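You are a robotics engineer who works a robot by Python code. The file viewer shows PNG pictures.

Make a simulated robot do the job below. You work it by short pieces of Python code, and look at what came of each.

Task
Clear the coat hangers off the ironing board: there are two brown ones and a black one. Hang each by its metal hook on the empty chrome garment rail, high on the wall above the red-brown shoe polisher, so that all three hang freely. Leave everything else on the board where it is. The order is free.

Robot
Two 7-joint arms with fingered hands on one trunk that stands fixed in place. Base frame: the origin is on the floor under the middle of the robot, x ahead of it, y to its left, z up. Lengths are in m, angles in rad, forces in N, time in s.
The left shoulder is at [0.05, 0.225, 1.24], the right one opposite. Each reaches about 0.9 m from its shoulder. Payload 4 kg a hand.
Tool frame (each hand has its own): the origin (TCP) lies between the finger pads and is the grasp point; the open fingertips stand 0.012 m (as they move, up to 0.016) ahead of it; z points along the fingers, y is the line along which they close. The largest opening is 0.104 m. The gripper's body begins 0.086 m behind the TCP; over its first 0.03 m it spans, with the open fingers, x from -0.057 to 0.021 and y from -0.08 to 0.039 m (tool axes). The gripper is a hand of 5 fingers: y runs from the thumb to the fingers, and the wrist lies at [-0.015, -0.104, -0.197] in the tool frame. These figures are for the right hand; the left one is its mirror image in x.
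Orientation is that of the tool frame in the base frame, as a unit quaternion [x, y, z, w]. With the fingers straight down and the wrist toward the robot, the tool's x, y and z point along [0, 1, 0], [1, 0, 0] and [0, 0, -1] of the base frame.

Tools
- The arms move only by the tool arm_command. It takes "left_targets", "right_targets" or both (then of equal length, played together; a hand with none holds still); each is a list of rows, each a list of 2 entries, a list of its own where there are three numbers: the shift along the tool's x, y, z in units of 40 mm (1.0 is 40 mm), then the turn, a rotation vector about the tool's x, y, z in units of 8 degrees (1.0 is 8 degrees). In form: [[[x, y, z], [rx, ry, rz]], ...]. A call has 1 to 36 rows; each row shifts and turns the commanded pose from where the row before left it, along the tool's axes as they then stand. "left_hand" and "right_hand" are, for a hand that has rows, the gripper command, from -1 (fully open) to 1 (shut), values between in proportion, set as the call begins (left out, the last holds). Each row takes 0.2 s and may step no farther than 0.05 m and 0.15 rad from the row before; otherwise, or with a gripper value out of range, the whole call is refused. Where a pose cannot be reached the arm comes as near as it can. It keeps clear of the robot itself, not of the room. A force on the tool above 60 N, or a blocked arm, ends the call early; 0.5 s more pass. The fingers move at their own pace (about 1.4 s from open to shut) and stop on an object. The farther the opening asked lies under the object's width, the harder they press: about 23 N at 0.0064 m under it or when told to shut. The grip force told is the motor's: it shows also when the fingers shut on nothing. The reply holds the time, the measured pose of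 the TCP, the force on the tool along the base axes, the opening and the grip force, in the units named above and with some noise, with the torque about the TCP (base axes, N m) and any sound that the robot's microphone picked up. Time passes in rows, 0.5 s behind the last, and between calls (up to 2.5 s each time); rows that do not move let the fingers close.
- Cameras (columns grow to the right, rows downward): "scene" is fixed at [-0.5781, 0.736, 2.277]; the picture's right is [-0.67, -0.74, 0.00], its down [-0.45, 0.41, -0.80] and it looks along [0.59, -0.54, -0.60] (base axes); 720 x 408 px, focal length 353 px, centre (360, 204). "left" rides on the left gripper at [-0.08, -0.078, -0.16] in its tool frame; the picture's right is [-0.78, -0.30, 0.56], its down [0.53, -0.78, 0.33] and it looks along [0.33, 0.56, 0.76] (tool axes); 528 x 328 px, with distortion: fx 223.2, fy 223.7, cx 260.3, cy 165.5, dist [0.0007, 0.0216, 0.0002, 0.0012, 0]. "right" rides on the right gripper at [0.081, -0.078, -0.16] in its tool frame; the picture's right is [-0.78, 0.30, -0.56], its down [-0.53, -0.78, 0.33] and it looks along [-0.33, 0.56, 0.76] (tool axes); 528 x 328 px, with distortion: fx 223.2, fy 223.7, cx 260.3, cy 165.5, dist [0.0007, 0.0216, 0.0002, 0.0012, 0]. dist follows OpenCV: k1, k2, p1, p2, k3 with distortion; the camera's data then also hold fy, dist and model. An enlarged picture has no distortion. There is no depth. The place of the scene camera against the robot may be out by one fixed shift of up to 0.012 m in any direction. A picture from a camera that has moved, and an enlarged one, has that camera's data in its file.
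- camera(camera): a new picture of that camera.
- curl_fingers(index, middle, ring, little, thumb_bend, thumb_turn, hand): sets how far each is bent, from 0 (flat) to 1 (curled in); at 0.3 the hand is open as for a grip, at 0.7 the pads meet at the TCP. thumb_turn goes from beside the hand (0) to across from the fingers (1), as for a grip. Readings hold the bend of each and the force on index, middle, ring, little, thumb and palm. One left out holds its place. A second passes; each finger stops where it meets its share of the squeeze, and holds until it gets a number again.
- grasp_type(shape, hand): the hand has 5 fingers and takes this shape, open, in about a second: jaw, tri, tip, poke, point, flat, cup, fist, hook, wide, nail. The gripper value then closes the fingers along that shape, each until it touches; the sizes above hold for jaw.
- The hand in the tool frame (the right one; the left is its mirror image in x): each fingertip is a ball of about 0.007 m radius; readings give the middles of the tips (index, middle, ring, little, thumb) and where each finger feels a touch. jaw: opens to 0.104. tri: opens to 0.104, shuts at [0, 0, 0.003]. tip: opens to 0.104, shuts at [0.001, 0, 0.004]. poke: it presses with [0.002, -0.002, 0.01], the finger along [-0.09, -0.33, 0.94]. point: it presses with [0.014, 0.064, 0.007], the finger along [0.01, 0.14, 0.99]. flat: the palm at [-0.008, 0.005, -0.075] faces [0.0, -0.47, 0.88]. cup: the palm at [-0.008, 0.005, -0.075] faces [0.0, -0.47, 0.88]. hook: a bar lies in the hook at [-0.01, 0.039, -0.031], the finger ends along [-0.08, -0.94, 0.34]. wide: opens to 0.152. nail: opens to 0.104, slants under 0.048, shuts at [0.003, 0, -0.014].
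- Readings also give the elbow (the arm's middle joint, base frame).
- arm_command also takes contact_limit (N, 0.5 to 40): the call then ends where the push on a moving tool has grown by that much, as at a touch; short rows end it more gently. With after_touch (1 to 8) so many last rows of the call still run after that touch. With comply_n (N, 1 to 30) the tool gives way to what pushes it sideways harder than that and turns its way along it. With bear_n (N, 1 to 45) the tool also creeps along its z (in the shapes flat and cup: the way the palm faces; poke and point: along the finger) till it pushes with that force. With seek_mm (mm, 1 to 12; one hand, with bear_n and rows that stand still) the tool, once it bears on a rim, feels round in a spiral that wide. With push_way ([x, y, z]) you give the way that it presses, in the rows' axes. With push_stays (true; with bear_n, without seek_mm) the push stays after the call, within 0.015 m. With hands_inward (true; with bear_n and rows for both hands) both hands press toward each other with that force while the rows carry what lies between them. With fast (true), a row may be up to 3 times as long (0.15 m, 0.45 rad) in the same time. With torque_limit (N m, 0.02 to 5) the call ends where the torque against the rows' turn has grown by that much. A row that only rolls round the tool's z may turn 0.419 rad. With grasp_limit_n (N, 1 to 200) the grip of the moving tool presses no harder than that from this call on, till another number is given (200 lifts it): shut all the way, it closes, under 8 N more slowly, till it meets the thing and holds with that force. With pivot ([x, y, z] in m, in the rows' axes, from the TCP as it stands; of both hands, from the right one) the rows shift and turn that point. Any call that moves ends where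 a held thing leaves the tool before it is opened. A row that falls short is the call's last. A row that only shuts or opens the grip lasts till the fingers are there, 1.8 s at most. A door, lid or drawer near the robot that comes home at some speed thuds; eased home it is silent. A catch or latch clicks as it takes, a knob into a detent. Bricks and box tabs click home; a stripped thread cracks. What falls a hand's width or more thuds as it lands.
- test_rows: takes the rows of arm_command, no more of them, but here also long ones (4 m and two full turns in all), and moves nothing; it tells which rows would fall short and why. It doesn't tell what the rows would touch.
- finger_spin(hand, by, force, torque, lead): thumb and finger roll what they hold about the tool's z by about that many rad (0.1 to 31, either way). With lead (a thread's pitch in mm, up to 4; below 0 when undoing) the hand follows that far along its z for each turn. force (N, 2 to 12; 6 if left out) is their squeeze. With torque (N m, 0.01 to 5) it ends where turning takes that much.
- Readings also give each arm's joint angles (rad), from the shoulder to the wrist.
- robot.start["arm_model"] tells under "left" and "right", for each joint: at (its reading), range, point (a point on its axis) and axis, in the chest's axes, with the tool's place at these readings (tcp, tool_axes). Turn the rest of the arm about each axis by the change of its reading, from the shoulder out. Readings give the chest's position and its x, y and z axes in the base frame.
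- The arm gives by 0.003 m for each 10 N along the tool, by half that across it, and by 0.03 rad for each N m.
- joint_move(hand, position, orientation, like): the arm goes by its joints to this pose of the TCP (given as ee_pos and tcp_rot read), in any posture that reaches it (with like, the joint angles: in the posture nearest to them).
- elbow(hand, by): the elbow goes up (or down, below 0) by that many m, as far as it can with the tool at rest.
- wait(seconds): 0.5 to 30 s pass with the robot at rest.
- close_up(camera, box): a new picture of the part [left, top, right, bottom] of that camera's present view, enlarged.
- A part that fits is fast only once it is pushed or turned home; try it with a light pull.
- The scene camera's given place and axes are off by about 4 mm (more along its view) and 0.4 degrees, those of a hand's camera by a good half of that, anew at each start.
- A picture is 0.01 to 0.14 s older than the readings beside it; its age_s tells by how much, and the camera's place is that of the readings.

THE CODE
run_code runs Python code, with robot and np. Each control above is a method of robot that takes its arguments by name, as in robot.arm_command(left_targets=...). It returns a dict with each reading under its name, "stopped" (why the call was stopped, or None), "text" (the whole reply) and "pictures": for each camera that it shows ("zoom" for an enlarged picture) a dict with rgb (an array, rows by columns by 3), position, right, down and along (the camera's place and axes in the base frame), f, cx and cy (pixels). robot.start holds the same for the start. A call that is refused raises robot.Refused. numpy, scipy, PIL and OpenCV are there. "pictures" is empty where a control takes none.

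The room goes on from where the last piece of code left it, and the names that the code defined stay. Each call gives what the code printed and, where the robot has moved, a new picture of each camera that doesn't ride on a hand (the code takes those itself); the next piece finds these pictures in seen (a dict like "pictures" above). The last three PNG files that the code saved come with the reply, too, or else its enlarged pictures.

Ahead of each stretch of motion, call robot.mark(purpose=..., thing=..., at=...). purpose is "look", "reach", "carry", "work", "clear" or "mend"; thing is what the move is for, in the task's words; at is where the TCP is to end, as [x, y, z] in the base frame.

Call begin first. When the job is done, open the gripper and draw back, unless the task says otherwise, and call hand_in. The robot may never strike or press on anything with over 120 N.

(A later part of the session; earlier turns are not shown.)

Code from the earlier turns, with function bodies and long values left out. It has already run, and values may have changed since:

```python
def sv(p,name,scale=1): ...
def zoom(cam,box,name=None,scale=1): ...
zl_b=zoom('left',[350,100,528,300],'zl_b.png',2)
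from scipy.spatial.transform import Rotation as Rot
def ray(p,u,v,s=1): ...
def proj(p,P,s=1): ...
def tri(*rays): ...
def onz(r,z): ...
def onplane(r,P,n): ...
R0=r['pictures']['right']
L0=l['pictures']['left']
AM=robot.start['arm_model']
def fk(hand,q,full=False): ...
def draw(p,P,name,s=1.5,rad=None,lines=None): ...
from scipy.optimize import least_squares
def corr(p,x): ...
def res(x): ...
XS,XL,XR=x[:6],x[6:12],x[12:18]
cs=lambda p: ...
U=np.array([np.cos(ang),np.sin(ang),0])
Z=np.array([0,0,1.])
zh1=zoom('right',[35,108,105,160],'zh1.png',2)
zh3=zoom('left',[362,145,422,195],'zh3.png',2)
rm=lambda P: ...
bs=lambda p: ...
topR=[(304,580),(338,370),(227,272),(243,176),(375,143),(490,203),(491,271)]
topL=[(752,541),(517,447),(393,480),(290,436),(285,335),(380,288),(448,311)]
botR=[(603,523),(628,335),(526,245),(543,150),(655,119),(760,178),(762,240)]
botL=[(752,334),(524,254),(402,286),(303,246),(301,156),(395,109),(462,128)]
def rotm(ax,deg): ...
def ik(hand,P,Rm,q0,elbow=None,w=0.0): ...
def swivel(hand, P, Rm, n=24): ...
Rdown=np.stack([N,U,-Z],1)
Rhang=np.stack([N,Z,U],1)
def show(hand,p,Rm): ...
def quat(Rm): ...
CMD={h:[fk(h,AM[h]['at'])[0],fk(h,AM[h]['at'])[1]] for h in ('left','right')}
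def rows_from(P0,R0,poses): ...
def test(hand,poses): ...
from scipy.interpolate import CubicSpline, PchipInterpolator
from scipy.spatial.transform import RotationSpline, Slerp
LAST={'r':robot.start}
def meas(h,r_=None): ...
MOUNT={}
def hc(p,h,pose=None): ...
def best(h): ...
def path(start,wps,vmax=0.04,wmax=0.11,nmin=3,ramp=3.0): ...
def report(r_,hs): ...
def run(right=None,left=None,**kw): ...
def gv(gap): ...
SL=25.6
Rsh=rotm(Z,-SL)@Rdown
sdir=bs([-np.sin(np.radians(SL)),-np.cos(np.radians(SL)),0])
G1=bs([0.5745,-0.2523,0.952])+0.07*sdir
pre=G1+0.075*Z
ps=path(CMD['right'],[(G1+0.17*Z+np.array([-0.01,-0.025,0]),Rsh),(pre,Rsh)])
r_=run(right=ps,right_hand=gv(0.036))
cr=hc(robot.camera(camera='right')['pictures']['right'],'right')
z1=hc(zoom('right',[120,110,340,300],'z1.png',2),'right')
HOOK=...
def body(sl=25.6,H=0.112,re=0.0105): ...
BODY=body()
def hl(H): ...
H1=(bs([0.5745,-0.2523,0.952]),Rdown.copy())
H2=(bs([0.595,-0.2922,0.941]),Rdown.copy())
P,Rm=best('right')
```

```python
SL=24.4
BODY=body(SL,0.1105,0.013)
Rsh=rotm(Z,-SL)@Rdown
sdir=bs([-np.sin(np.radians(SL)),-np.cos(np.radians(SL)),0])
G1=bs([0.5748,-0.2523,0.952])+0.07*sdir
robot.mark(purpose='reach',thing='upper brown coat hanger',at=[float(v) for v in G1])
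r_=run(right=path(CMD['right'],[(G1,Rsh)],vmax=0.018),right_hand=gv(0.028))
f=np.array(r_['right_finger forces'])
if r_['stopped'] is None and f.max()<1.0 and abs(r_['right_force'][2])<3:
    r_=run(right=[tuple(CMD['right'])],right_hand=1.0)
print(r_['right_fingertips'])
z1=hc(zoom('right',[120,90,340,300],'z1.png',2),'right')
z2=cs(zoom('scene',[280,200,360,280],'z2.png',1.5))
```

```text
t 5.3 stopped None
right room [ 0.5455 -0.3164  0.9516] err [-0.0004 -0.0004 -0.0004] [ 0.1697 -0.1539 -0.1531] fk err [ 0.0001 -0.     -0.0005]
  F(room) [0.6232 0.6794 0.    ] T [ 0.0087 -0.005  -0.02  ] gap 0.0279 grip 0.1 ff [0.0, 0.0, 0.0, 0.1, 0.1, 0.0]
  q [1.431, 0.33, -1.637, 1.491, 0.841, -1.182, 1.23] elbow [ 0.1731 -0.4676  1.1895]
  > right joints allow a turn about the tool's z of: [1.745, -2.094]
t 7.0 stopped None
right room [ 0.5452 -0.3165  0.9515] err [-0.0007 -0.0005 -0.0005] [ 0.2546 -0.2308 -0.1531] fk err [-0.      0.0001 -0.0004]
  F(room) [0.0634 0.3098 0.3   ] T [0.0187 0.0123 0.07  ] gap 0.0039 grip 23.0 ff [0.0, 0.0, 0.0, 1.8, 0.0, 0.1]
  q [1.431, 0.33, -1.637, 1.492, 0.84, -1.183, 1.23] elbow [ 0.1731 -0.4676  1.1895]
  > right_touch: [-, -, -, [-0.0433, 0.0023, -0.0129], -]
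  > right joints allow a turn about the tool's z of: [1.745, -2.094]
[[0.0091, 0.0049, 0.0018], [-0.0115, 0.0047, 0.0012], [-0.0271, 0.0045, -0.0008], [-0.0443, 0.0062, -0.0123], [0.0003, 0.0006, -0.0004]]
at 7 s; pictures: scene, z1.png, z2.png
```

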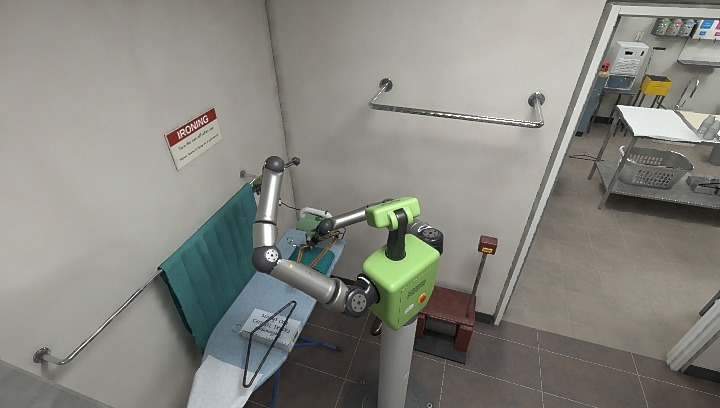

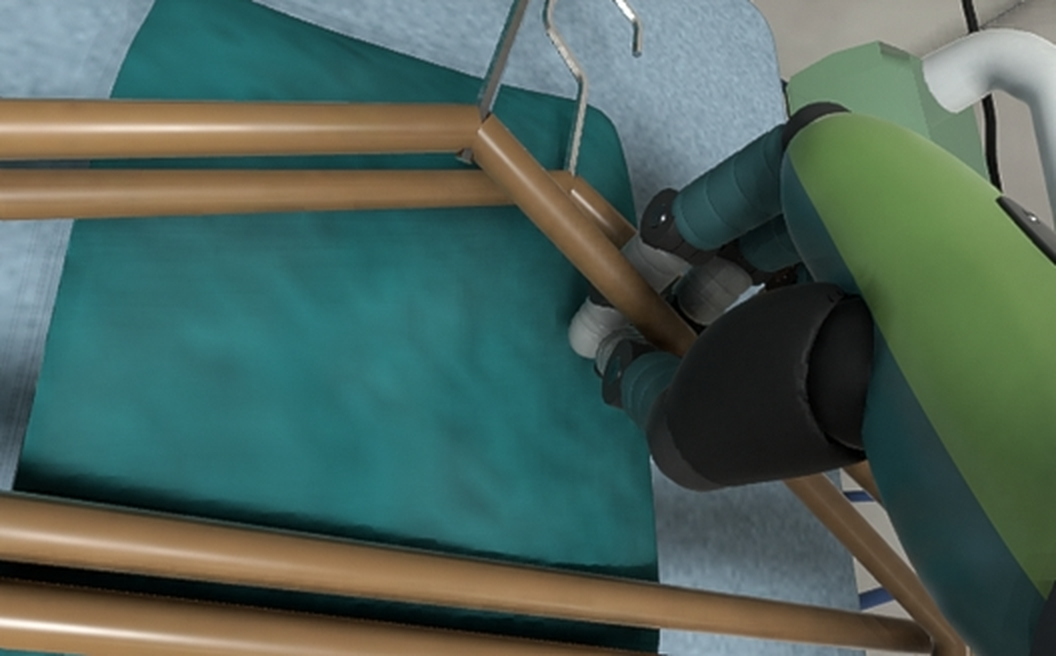

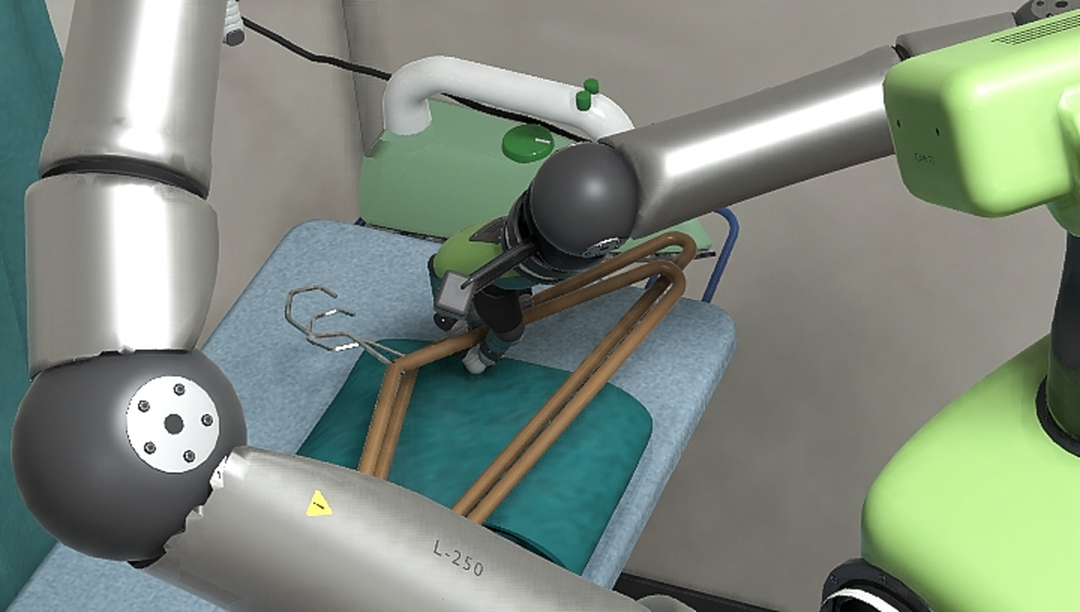

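```python
za=hc(zoom('right',[215,130,325,260],'a.png',2),'right')
zb=hc(zoom('left',[365,105,528,300],'b.png',2),'left')
zc=cs(zoom('scene',[295,228,345,262],'c.png',1.5))
P,Rm=best('right')
def intool(p,uv,s,x,pose):
    Q=onplane(ray(p,*uv,s),pose[0]+pose[1][:,0]*x,pose[1][:,0]); return pose[1].T@(Q-pose[0])
print('closed index',[intool(z1,uv,2,0.012,(P,Rm)) for uv in [(592,332),(660,220),(815,125)]])
print('closed thumb',[intool(z1,uv,2,0.006,(P,Rm)) for uv in [(618,372),(670,440)]])
Ppre=(cr['position']-Rsh@MOUNT['right']['position'],Rsh)
print('half index',[intool(cr,uv,2,0.012,Ppre) for uv in [(524,330),(558,297),(643,257)]])
print('half thumb',[intool(cr,uv,2,0.006,Ppre) for uv in [(492,480),(545,497)]])
print(r_['right_bend'])
```

```text
closed index [array([ 0.012 ,  0.0027, -0.0045]), array([ 0.012 ,  0.0344, -0.0208]), array([ 0.012 ,  0.0358, -0.0762])]
closed thumb [array([ 0.006 , -0.0083, -0.0147]), array([ 0.006 , -0.03  , -0.0456])]
half index [array([ 0.012 ,  0.0292, -0.0114]), array([ 0.012 ,  0.0377, -0.0323]), array([ 0.012 ,  0.0307, -0.0796])]
half thumb [array([ 0.006 , -0.0364, -0.0147]), array([ 0.006 , -0.0442, -0.0498])]
[0.71, 0.71, 0.71, 0.7, 0.69, 1.0]
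at 7 s; pictures: a.png, b.png, c.png
```

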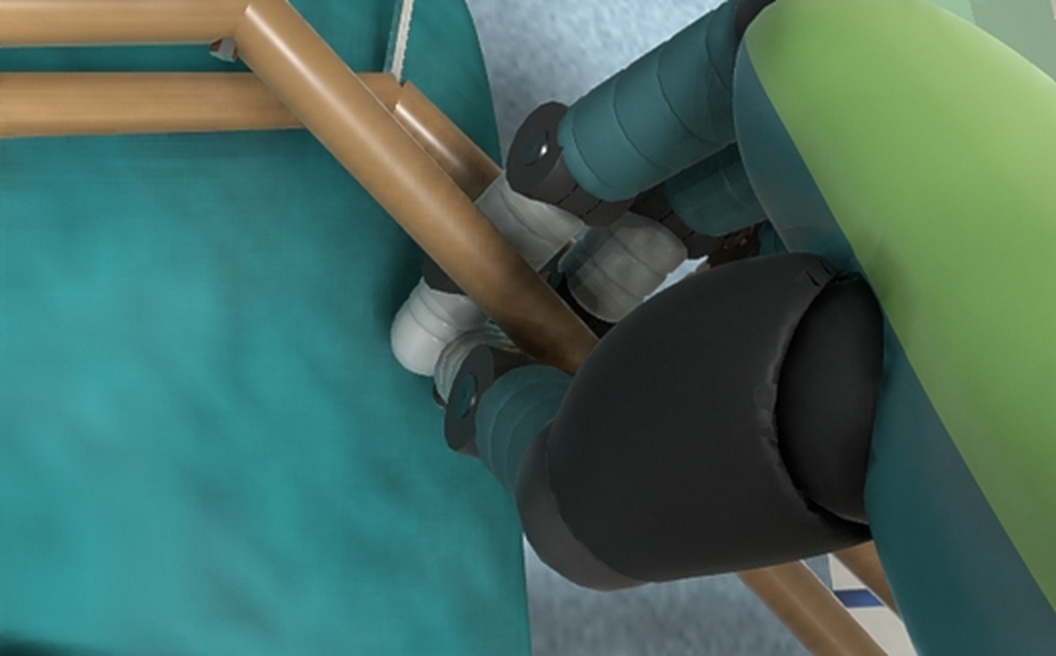

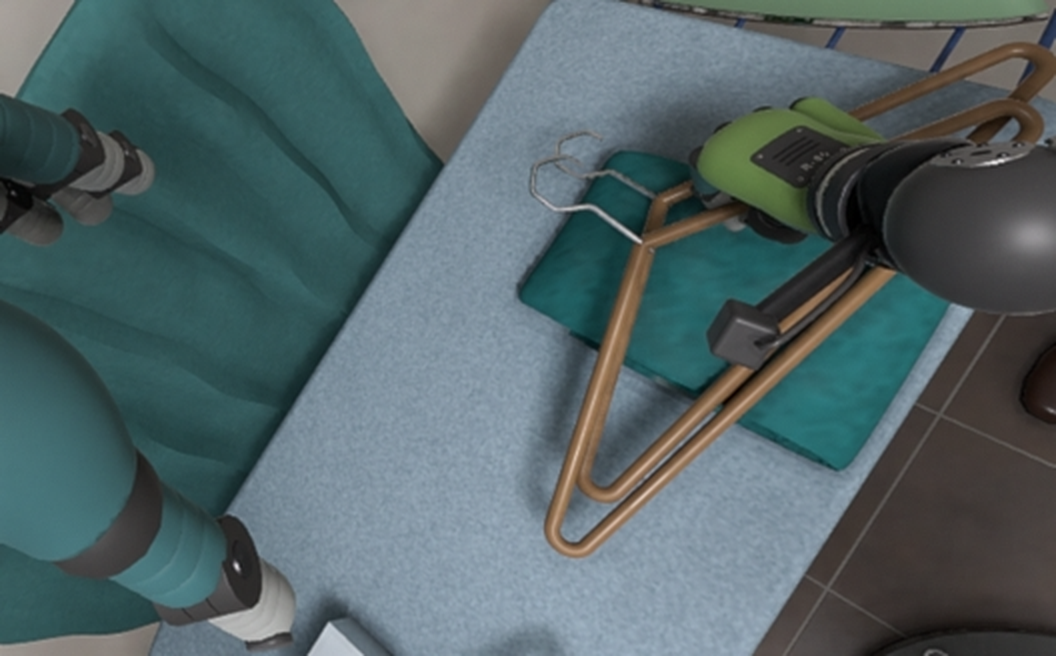

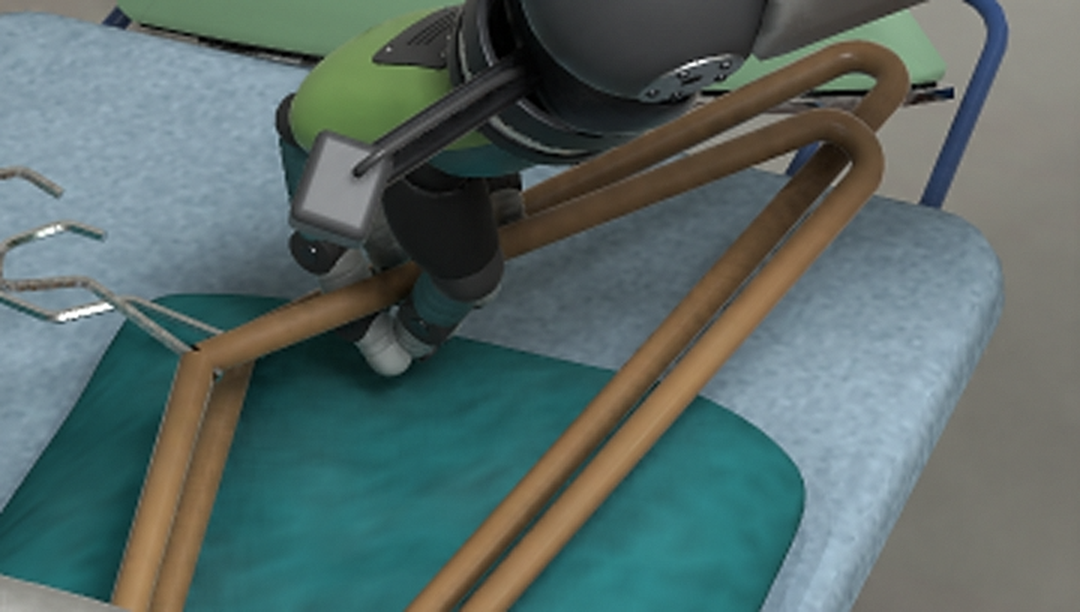

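```python
zd=hc(zoom('right',[0,30,330,328],'a.png',2),'right')
ze=cs(zoom('scene',[280,225,345,272],'b.png',1.5))
zg=hc(zoom('left',[370,135,450,200],'c.png',2),'left')
```

```text
at 7 s; pictures: a.png, b.png, c.png
```

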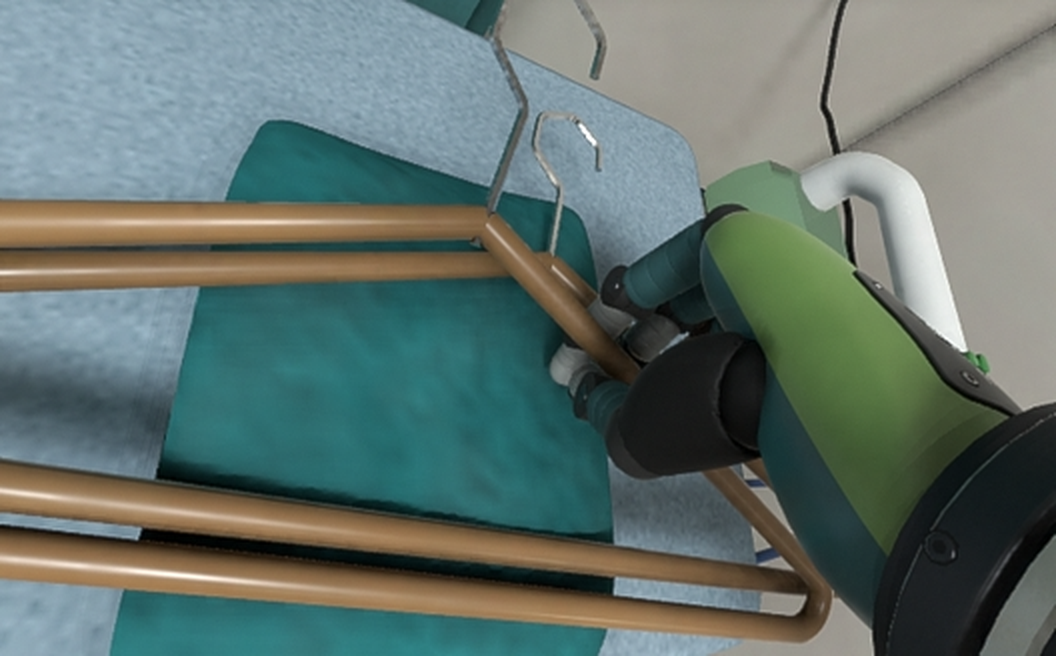

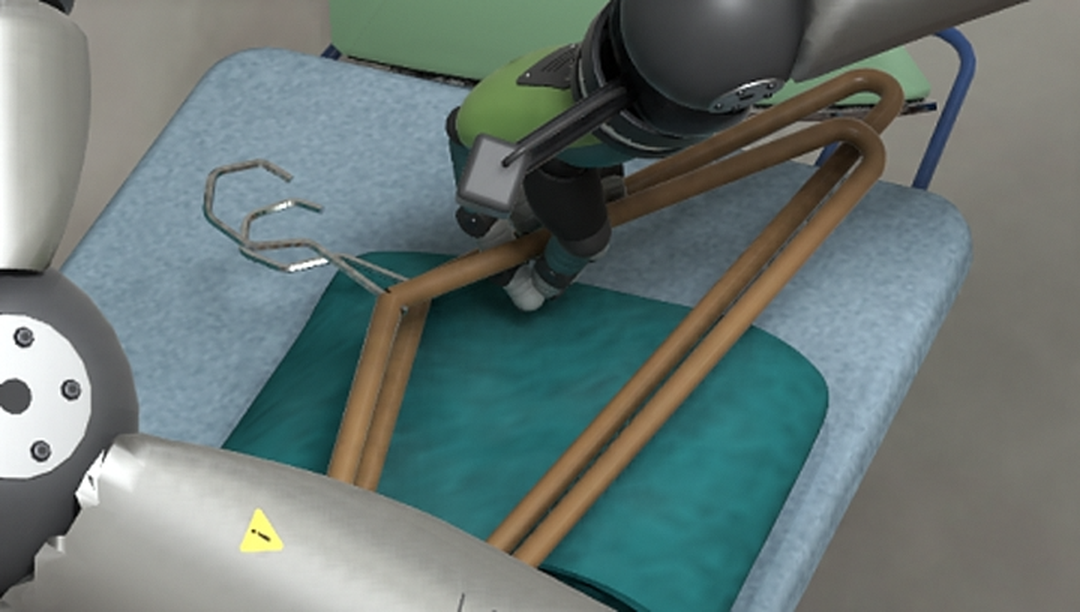

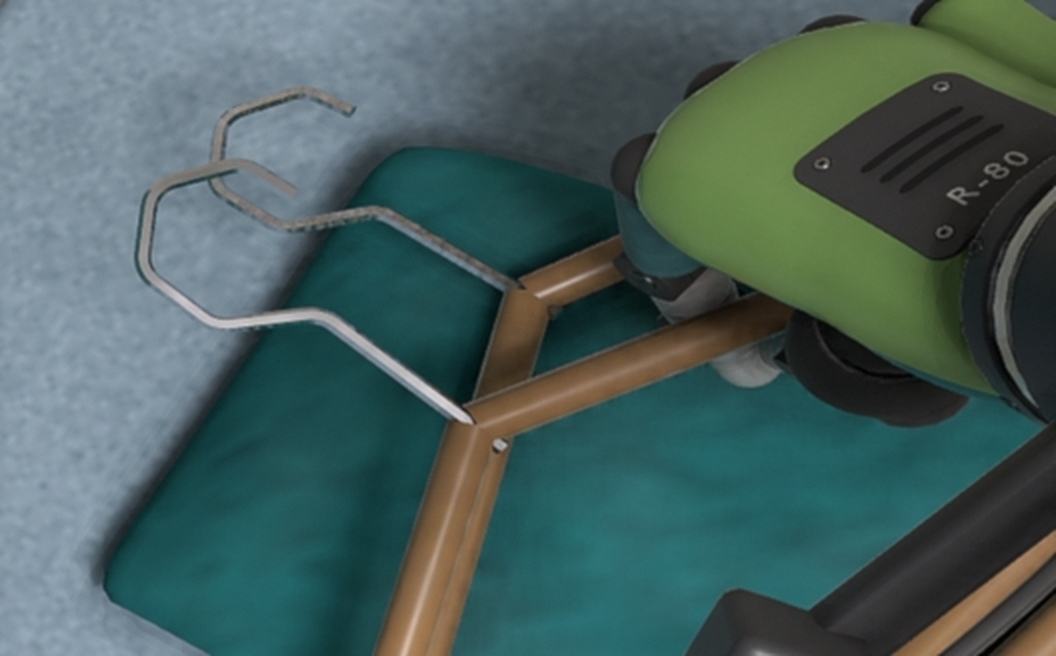

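```python
HP={'apex':np.zeros(3),'neck':HOOK[1],'h1':HOOK[2],'h2':HOOK[3],'top':HOOK[4],'h4':HOOK[5],'tip':HOOK[6]}
HLn={'shP':(BODY[0],BODY[1]),'shM':(BODY[0],BODY[-2]),'bar':(BODY[8],BODY[9]),'stem':(HOOK[0],HOOK[1])}
def fitH(obs,H0,verbose=True):
    def mk(x): return H0[0]+x[:3],Rot.from_rotvec(x[3:]).as_matrix()@H0[1]
    def f(x):
        O,Rm=mk(x);out=[]
        for p,s,name,uv in obs:
            o,d=ray(p,*uv,s)
            if name in HP: out+=list(np.cross(O+Rm@HP[name]-o,d))
            elif name in HLn:
                a,b=[O+Rm@v for v in HLn[name]]; n=np.cross(b-a,d); out.append((a-o)@n/np.linalg.norm(n))
            else:
                seg=BODY[1:9] if name=='endP' else BODY[9:17]
                tt=np.linspace(0,7,60); pts_=np.stack([np.interp(tt,np.arange(8),seg[:,k]) for k in range(3)],1)
                out.append(np.linalg.norm(np.cross(O+pts_@Rm.T-o,d),axis=1).min())
        return np.array(out)/0.001
    s=least_squares(f,np.zeros(6),loss='soft_l1',x_scale=[1e-3]*3+[1e-2]*3); H=mk(s.x)
    if verbose: print('apex',rm(H[0]),'n',rm(H[1][:,0]),'h',rm(H[1][:,1]),'rms mm',np.sqrt(np.mean(s.fun**2)).round(2),'max',np.abs(s.fun).max().round(2))
    return H
o1=[(zg,2,'neck',(322,317)),(zg,2,'h1',(218,324)),(zg,2,'h2',(142,268)),(zg,2,'top',(152,188)),(zg,2,'h4',(240,163)),(zg,2,'tip',(296,191)),(zg,2,'apex',(482,430)),
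(ze,1.5,'apex',(391,301)),(ze,1.5,'top',(212,175)),(ze,1.5,'h4',(260,163)),(ze,1.5,'tip',(290,179)),(ze,1.5,'bar',(700,363)),(ze,1.5,'bar',(530,553)),(ze,1.5,'shM',(720,176)),(ze,1.5,'shP',(345,475)),
(zd,2,'neck',(524,106)),(zd,2,'tip',(595,77)),(zd,2,'apex',(486,229)),(zd,2,'shP',(10,224)),(zd,2,'shM',(765,525)),(zd,2,'bar',(10,553)),(zd,2,'bar',(700,619)),(zb,2,'endP',(572,549))]
o2=[(zg,2,'neck',(382,213)),(zg,2,'h1',(285,226)),(zg,2,'h2',(215,184)),(zg,2,'top',(223,120)),(zg,2,'h4',(305,93)),(zg,2,'tip',(353,110)),(zg,2,'apex',(531,300)),
(ze,1.5,'tip',(321,209)),(ze,1.5,'h1',(290,268)),(ze,1.5,'bar',(700,320)),(ze,1.5,'bar',(505,538)),(ze,1.5,'shM',(740,135)),
(zd,2,'neck',(560,190)),(zd,2,'tip',(599,168)),(zd,2,'apex',(551,263)),(zd,2,'shP',(10,271)),(zd,2,'bar',(10,483)),(zd,2,'bar',(700,572)),(zb,2,'endP',(600,494))]
H1=fitH(o1,H1);H2=fitH(o2,H2)
P,Rm=best('right')
def rel(H,P,Rm): return Rm.T@(H[0]-P),Rm.T@H[1]
a,Rr_=rel(H1,P,Rm); d=Rr_@(BODY[-2]/np.linalg.norm(BODY[-2]))
for xx in (0.009,0,-0.011,-0.027,-0.044): print(a+d*(xx-a[0])/d[0])
for H in (H1,H2): print(rm(H[0]+BODY[[4,13]]@H[1].T))
draw(zd,None,'a.png',2,lines=hl(H1)+hl(H2));draw(zb,None,'b.png',2,lines=hl(H1)+hl(H2))
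```

```text
apex [ 0.5888 -0.2618  0.9796] n [ 0.2004  0.9796 -0.0139] h [ 0.923  -0.184   0.3379] rms mm 0.88 max 4.18
apex [ 0.6011 -0.3079  0.9401] n [ 0.1929  0.9812 -0.0077] h [ 0.9812 -0.1928  0.0085] rms mm 1.19 max 5.4
[ 0.009   0.0063 -0.0205]
[ 0.      0.0047 -0.0193]
[-0.011   0.0026 -0.0178]
[-0.027  -0.0003 -0.0157]
[-0.044  -0.0034 -0.0134]
[[ 0.5379 -0.0514  0.9439]
 [ 0.4592 -0.4363  0.9493]]
[[ 0.5431 -0.0963  0.9378]
 [ 0.4673 -0.4818  0.9408]]
at 7 s; pictures: a.png, b.png
```

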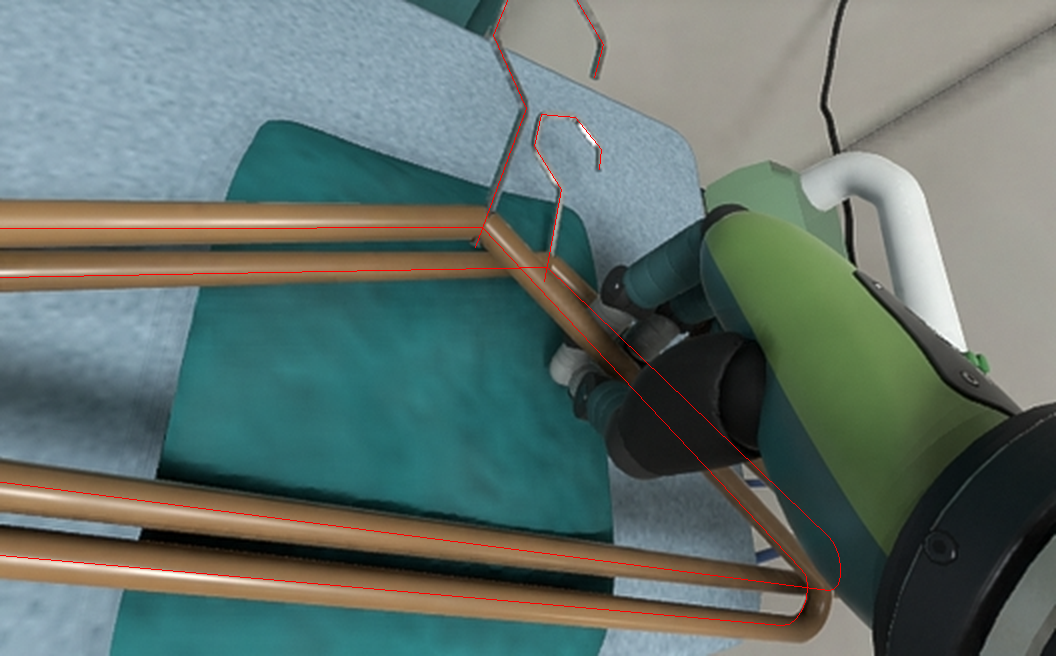

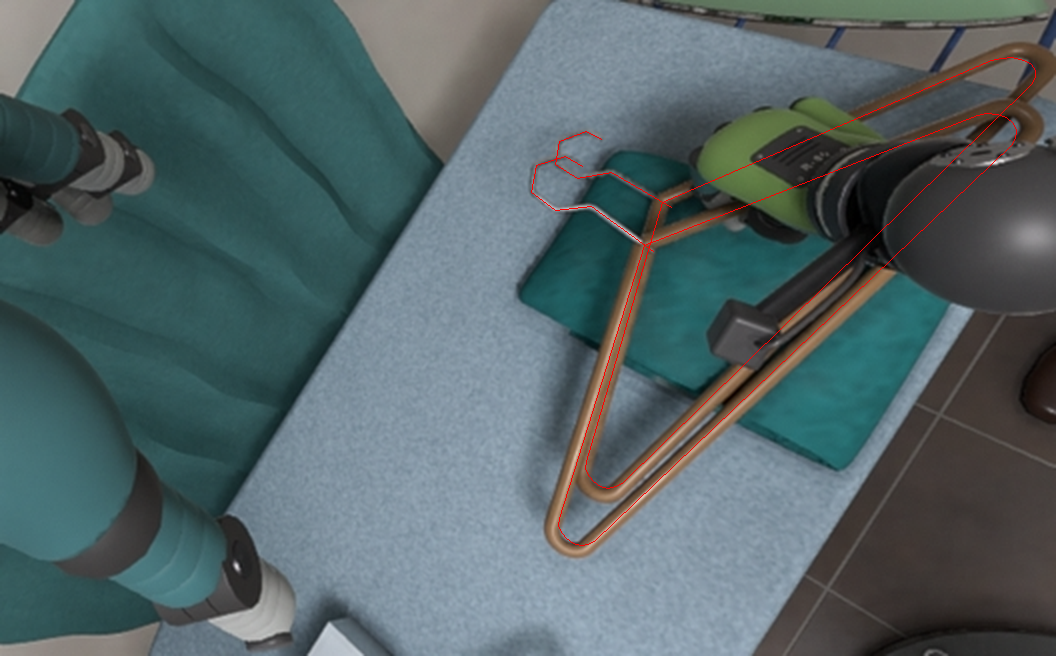

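```python
robot.mark(purpose='mend',thing='upper brown coat hanger',at=[float(v) for v in CMD['right'][0]+0.035*Z])
r_=run(right=[tuple(CMD['right'])],right_hand=gv(0.038))
r_=run(right=path(CMD['right'],[(CMD['right'][0]+0.035*Z,CMD['right'][1])],vmax=0.02))
zd=hc(zoom('right',[0,60,350,328],'a.png',2),'right')
ze=cs(zoom('scene',[280,225,345,272],'b.png',1.5))
zb=hc(zoom('left',[365,105,528,300],'c.png',2),'left')
```

```text
t 8.8 stopped None
right room [ 0.5453 -0.3165  0.9519] err [-0.0006 -0.0004 -0.0001] [ 0.1697 -0.1539 -0.1531] fk err [ 0.0001 -0.     -0.0005]
  F(room) [-0.3098  0.0634  0.2   ] T [-0.0246  0.0373  0.04  ] gap 0.0367 grip 0.1 ff [0.0, 0.0, 0.2, 0.0, 0.0, 0.0]
  q [1.431, 0.33, -1.637, 1.491, 0.841, -1.182, 1.23] elbow [ 0.1731 -0.4676  1.1895]
  > right joints allow a turn about the tool's z of: [1.745, -2.094]
t 10.0 stopped None
right room [ 0.5445 -0.3151  0.9863] err [-0.0014  0.001  -0.0007] [ 0.1698 -0.154  -0.0762] fk err [-0.0014 -0.0013 -0.0008]
  F(room) [ 0.3696 -0.5598  0.3   ] T [ 0.0087 -0.005   0.04  ] gap 0.0361 grip 0.0 ff [0.0, 0.0, 0.0, 0.0, 0.0, 0.0]
  q [1.475, 0.342, -1.599, 1.518, 0.888, -1.236, 1.206] elbow [ 0.1726 -0.4732  1.2083]
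  > right joints allow a turn about the tool's z of: [1.92, -2.094]
at 10 s; pictures: scene, a.png, b.png, c.png
```

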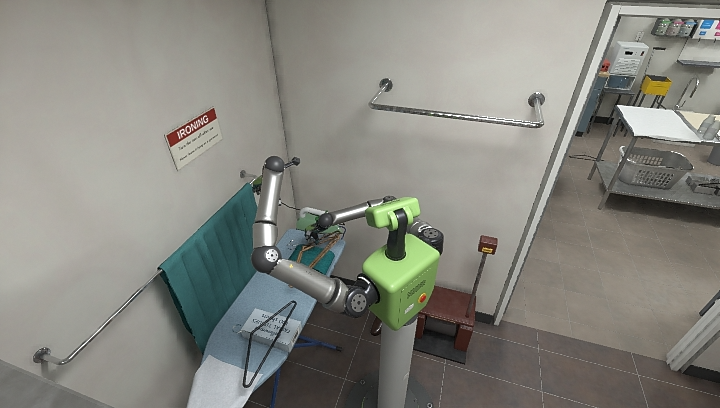

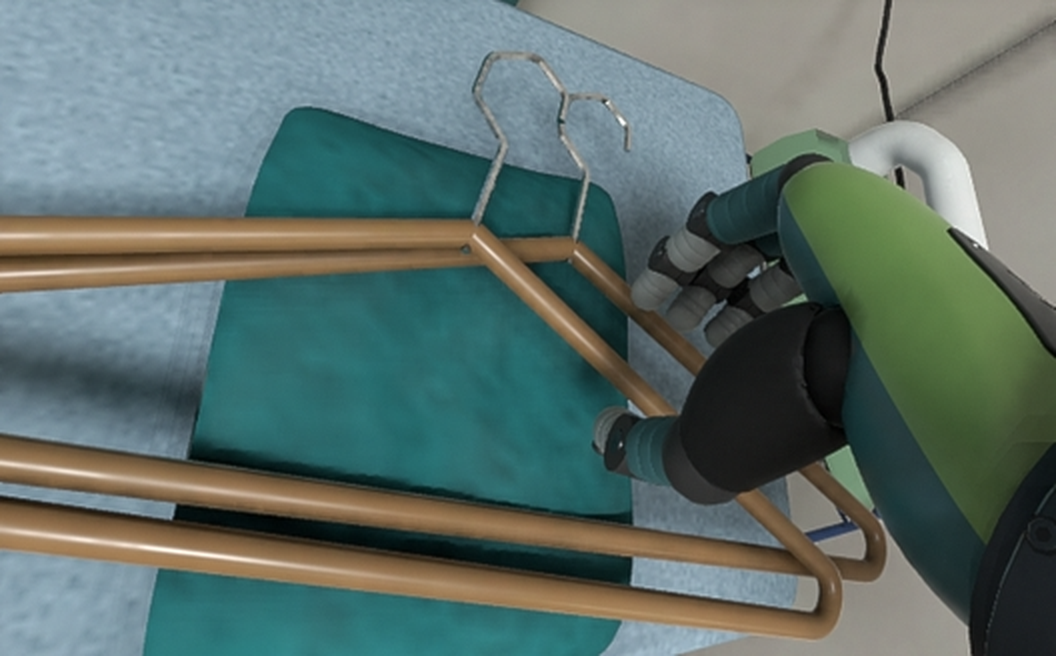

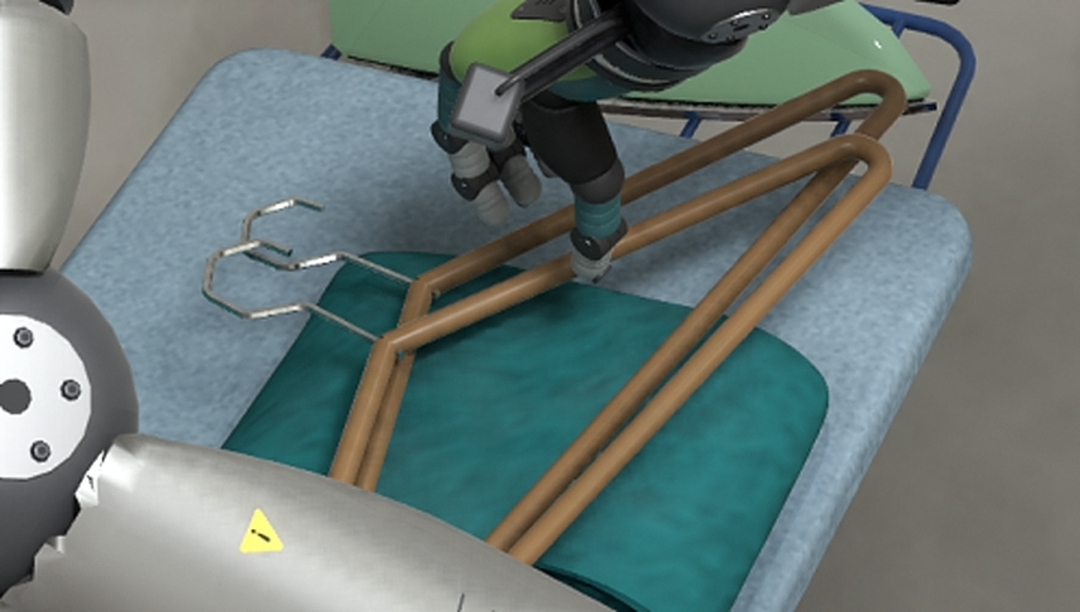

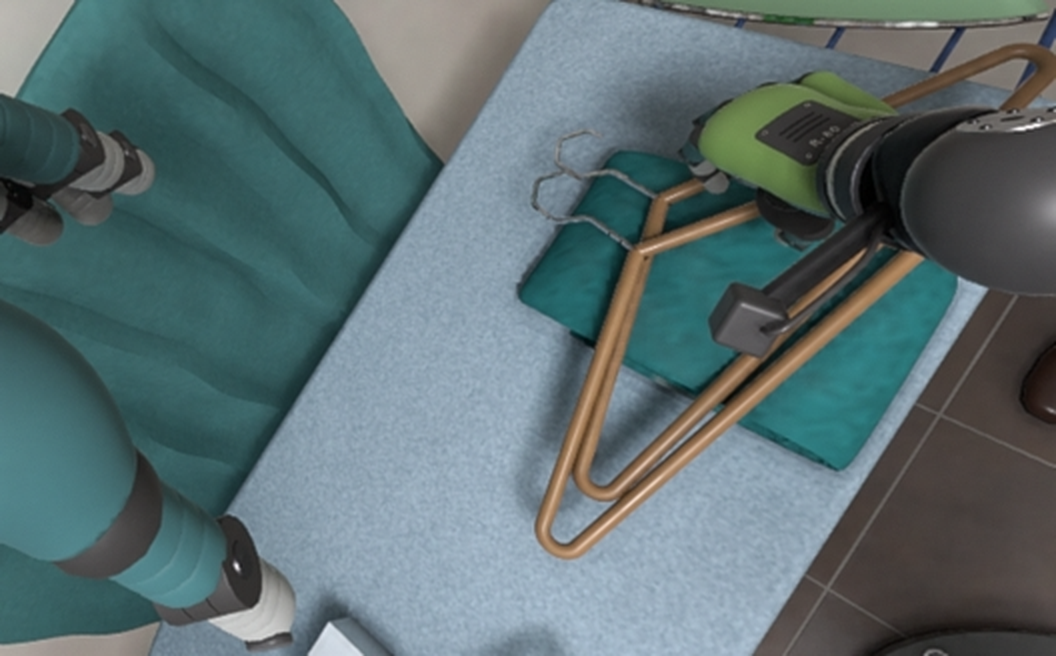

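```python
o1=[(ze,1.5,'apex',(389,346)),(ze,1.5,'neck',(305,307)),(ze,1.5,'h1',(250,315)),(ze,1.5,'h2',(206,291)),(ze,1.5,'top',(213,257)),(ze,1.5,'h4',(256,243)),(ze,1.5,'tip',(291,251)),
(ze,1.5,'bar',(700,358)),(ze,1.5,'bar',(526,551)),(ze,1.5,'shM',(720,196)),(ze,1.5,'shM',(500,293)),(ze,1.5,'shP',(345,475)),(ze,1.5,'endM',(874,153)),
(zd,2,'apex',(474,238)),(zd,2,'neck',(503,143)),(zd,2,'h1',(476,93)),(zd,2,'h2',(490,56)),(zd,2,'top',(537,58)),(zd,2,'tip',(562,122)),(zd,2,'shP',(10,236)),(zd,2,'shM',(600,355)),(zd,2,'shM',(780,527)),(zd,2,'bar',(10,521)),(zd,2,'bar',(700,613)),(zd,2,'endM',(829,595)),
(zb,2,'endP',(564,551)),(zb,2,'apex',(641,252)),(zb,2,'bar',(700,446)),(zb,2,'shP',(570,455))]
o2=[(ze,1.5,'tip',(323,207)),(ze,1.5,'h1',(290,266)),(ze,1.5,'neck',(342,257)),(ze,1.5,'apex',(423,286)),(ze,1.5,'bar',(700,317)),(ze,1.5,'bar',(502,538)),(ze,1.5,'shM',(740,136)),(ze,1.5,'endM',(886,83)),
(zd,2,'neck',(586,173)),(zd,2,'tip',(628,150)),(zd,2,'apex',(573,248)),(zd,2,'bar',(10,458)),(zd,2,'bar',(700,549)),(zd,2,'shM',(690,358)),(zd,2,'endM',(877,545)),(zb,2,'endP',(600,494)),(zb,2,'apex',(662,201)),(zb,2,'endM',(1030,52))]
def setshape(sl,H,re):
    global BODY,HLn,SL,HB
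    BODY=body(sl,H,re);SL=sl;HB=H
    HLn={'shP':(BODY[0],BODY[1]),'shM':(BODY[0],BODY[-2]),'bar':(BODY[8],BODY[9]),'stem':(HOOK[0],HOOK[1])}
for sh in ((24.4,0.1105,0.013),(24,0.111,0.012),(23.5,0.111,0.013),(23.5,0.110,0.012),(23,0.110,0.013),(23.8,0.112,0.013)):
    setshape(*sh);print(sh,BODY[:,0].max());fitH(o1,H1);fitH(o2,H2)
```

```text
(24.4, 0.1105, 0.013) 0.19646618264921445
apex [ 0.5934 -0.2615  0.9532] n [ 0.2305  0.9726 -0.0293] h [ 0.9718 -0.2286  0.0573] rms mm 1.24 max 5.87
apex [ 0.6011 -0.3089  0.9398] n [ 0.1953  0.9805 -0.0225] h [ 0.9807 -0.1955 -0.0057] rms mm 1.57 max 6.39
(24, 0.111, 0.012) 0.20485317781134982
apex [ 0.594  -0.2624  0.9517] n [ 0.2228  0.9749 -0.0038] h [ 0.9727 -0.2221  0.0671] rms mm 0.83 max 2.78
apex [ 0.602  -0.3097  0.9385] n [0.1934 0.9811 0.0043] h [ 0.9811 -0.1935  0.0034] rms mm 0.77 max 2.23
(23.5, 0.111, 0.013) 0.20578196609679905
apex [ 0.5937 -0.2624  0.9517] n [ 0.2201  0.9755 -0.0001] h [ 0.973  -0.2196  0.0713] rms mm 0.85 max 2.3
apex [ 0.602  -0.3098  0.9384] n [0.1937 0.981  0.0085] h [ 0.981  -0.1938  0.0047] rms mm 0.79 max 2.19
(23.5, 0.11, 0.012) 0.2072898586762109
apex [ 0.5938 -0.2625  0.9515] n [0.2193 0.9756 0.0037] h [ 0.9728 -0.219   0.075 ] rms mm 0.98 max 3.25
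apex [ 0.6017 -0.3094  0.9386] n [0.1937 0.981  0.0099] h [ 0.981  -0.1938  0.0118] rms mm 0.9 max 2.14
(23, 0.11, 0.013) 0.20824655720328913
apex [ 0.5936 -0.2625  0.9513] n [0.2169 0.9762 0.0055] h [ 0.973  -0.2166  0.08  ] rms mm 1.05 max 3.45
apex [ 0.6017 -0.3095  0.9385] n [0.1926 0.9812 0.0147] h [ 0.9811 -0.1928  0.0131] rms mm 0.93 max 2.46
(23.8, 0.112, 0.013) 0.20524747975801555
apex [ 0.594  -0.2626  0.9517] n [0.2201 0.9755 0.0015] h [ 0.9734 -0.2197  0.0653] rms mm 0.83 max 2.44
apex [ 0.6025 -0.31    0.9382] n [0.1962 0.9805 0.0072] h [ 0.9806 -0.1962 -0.002 ] rms mm 0.79 max 2.35
at 10 s; pictures: none, as the robot has not moved
```

```python
setshape(23.8,0.111,0.0125)
H1=fitH(o1,H1);H2=fitH(o2,H2)
def tube_at(H,name,P,Rm,xs):
    a,b=[Rm.T@(H[0]+H[1]@v-P) for v in HLn[name]]; d=b-a
    return np.array([a+d*(x-a[0])/d[0] for x in xs])
def widegrip(H,n0,deg,gap,cl_f,z,side=-1):
    h=H[1][:,1].copy();h[2]=0;h/=np.linalg.norm(h)
    y=rotm(Z,deg)@h; Rm=np.stack([np.cross(y,-Z),y,-Z],1)
    S=H[0]+H[1]@np.array([n0,-abs(n0)*np.tan(np.radians(SL)),0])
    P=S-Rm[:,0]*0.006+y*(0.0053+cl_f-gap/2); P[2]=z
    return P,Rm
GAP=0.094
G1,RG1=widegrip(H1,-0.09,-13,GAP,0.003,0.9435)
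print(rm(G1),rm(RG1[:,1]))
xs=[0.006,0,-0.011,-0.028,-0.043]
print('top sh',tube_at(H1,'shM',G1,RG1,xs));print('low sh',tube_at(H2,'shM',G1,RG1,xs));print('bar',tube_at(H1,'bar',G1,RG1,[0]))
robot.mark(purpose='reach',thing='upper brown coat hanger',at=[float(v) for v in G1])
r_=run(right=path(CMD['right'],[(G1+0.03*Z,RG1)],vmax=0.012,wmax=0.04),right_hand=gv(GAP))
print(r_['right_fingertips'])
zd=hc(zoom('right',[100,70,350,328]),'right')
P,Rm=best('right');tips=P+np.array(r_['right_fingertips'])@Rm.T
draw(zd,np.vstack([tips,tips-0.03*Z]),'a.png',2,rad=[0.007]*10,lines=hl(H1)+hl(H2))
ze=cs(zoom('scene',[290,225,345,272],'b.png',1.5))
```

```text
apex [ 0.5938 -0.2624  0.9518] n [ 0.2214  0.9752 -0.0029] h [ 0.9729 -0.2207  0.0683] rms mm 0.81 max 2.49
apex [ 0.6019 -0.3095  0.9387] n [0.1953 0.9807 0.0039] h [ 0.9807 -0.1953  0.0033] rms mm 0.76 max 2.21
[ 0.4978 -0.33    0.9435] [ 0.9005 -0.4349  0.    ]
top sh [[ 0.006   0.0387 -0.0059]
 [ 0.      0.0376 -0.0057]
 [-0.011   0.0355 -0.0054]
 [-0.028   0.0322 -0.005 ]
 [-0.043   0.0294 -0.0046]]
low sh [[ 0.006   0.0754  0.0051]
 [ 0.      0.0744  0.0051]
 [-0.011   0.0726  0.0052]
 [-0.028   0.0698  0.0052]
 [-0.043   0.0674  0.0053]]
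bar [[ 0.     -0.0329 -0.0009]]
t 11.9 stopped None
right room [ 0.4967 -0.3302  0.9731] err [-0.0012 -0.0002 -0.0004] [ 0.084  -0.078   0.0851] fk err [-0.0003 -0.0004 -0.0007]
  F(room) [0.8964 0.7526 0.5   ] T [ 0.0373  0.0246 -0.01  ] gap 0.0934 grip 0.0 ff [0.0, 0.0, 0.0, 0.0, 0.0, 0.0]
  q [1.459, 0.466, -1.628, 1.705, 0.833, -1.262, 1.302] elbow [ 0.1341 -0.5012  1.2038]
  > right joints allow a turn about the tool's z of: [2.443, -2.793]
[[0.0055, 0.0539, 0.0041], [-0.0112, 0.054, 0.004], [-0.0281, 0.0542, 0.0004], [-0.0431, 0.0527, -0.0172], [-0.0004, -0.0544, 0.0032]]
at 12 s; pictures: scene, a.png, b.png
```

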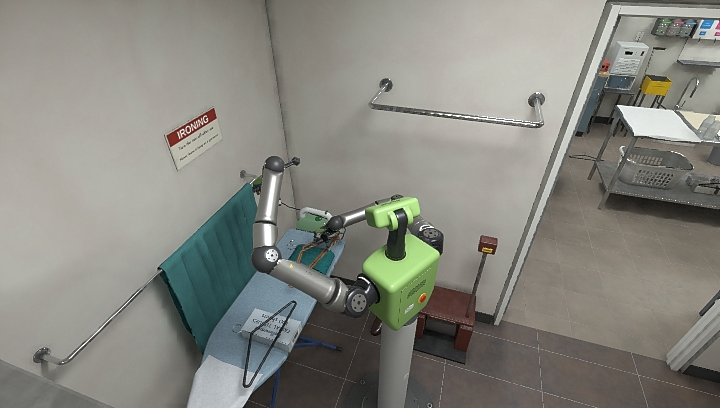

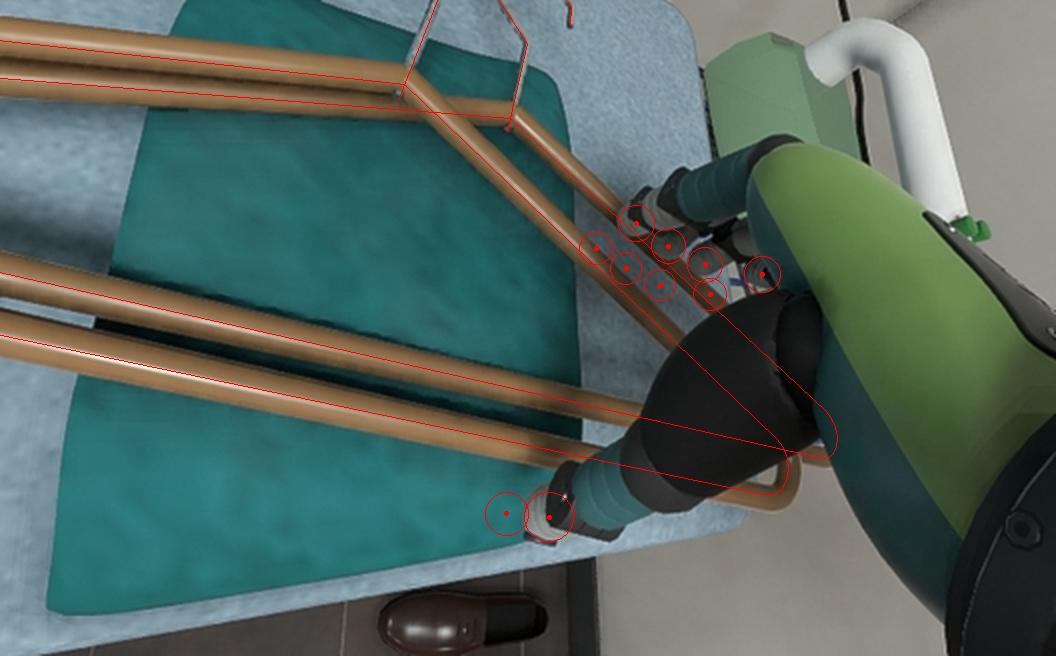

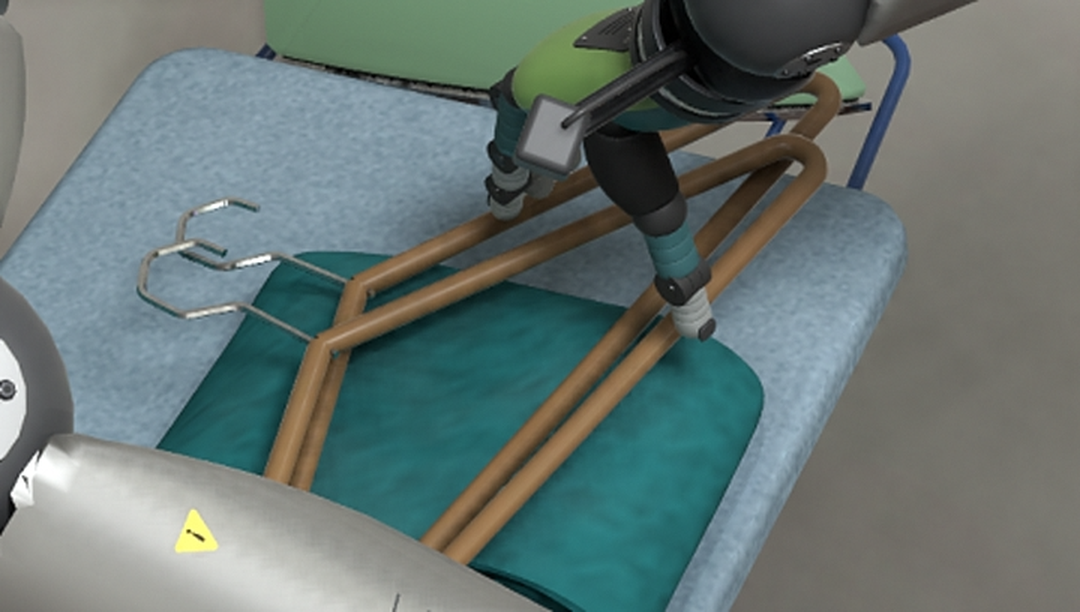

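```python
G1b=G1+RG1[:,1]*0.0015-0.0005*Z
r_=run(right=path(CMD['right'],[(G1b,RG1)],vmax=0.01),contact_limit=3)
print(r_['right_fingertips'])
ze=cs(zoom('scene',[290,225,345,272],'b.png',1.5))
zd=hc(zoom('right',[100,70,350,328],'a.png',2),'right')
```

```text
t 13.9 stopped None
right room [ 0.5    -0.3318  0.9441] err [ 0.0008 -0.0012  0.0011] [-0.078  -0.084   0.0851] fk err [0.0003 0.0007 0.001 ]
  F(room) [ 0.2232 -0.0134  2.5   ] T [-0.0273 -0.0073  0.03  ] gap 0.0924 grip 0.1 ff [1.1, 0.0, 0.1, 0.1, 0.8, 0.1]
  q [1.419, 0.454, -1.658, 1.677, 0.785, -1.22, 1.323] elbow [ 0.1389 -0.495   1.188 ]
  > right_touch: [[0.0061, 0.0536, 0.0096], -, -, -, [-0.0004, -0.0557, 0.0104]]
  > right joints allow a turn about the tool's z of: [2.443, -2.618]
[[0.0055, 0.0539, 0.0041], [-0.0112, 0.054, 0.004], [-0.0281, 0.0542, 0.0004], [-0.0431, 0.0527, -0.0172], [-0.0004, -0.0544, 0.0032]]
at 14 s; pictures: scene, b.png, a.png
```

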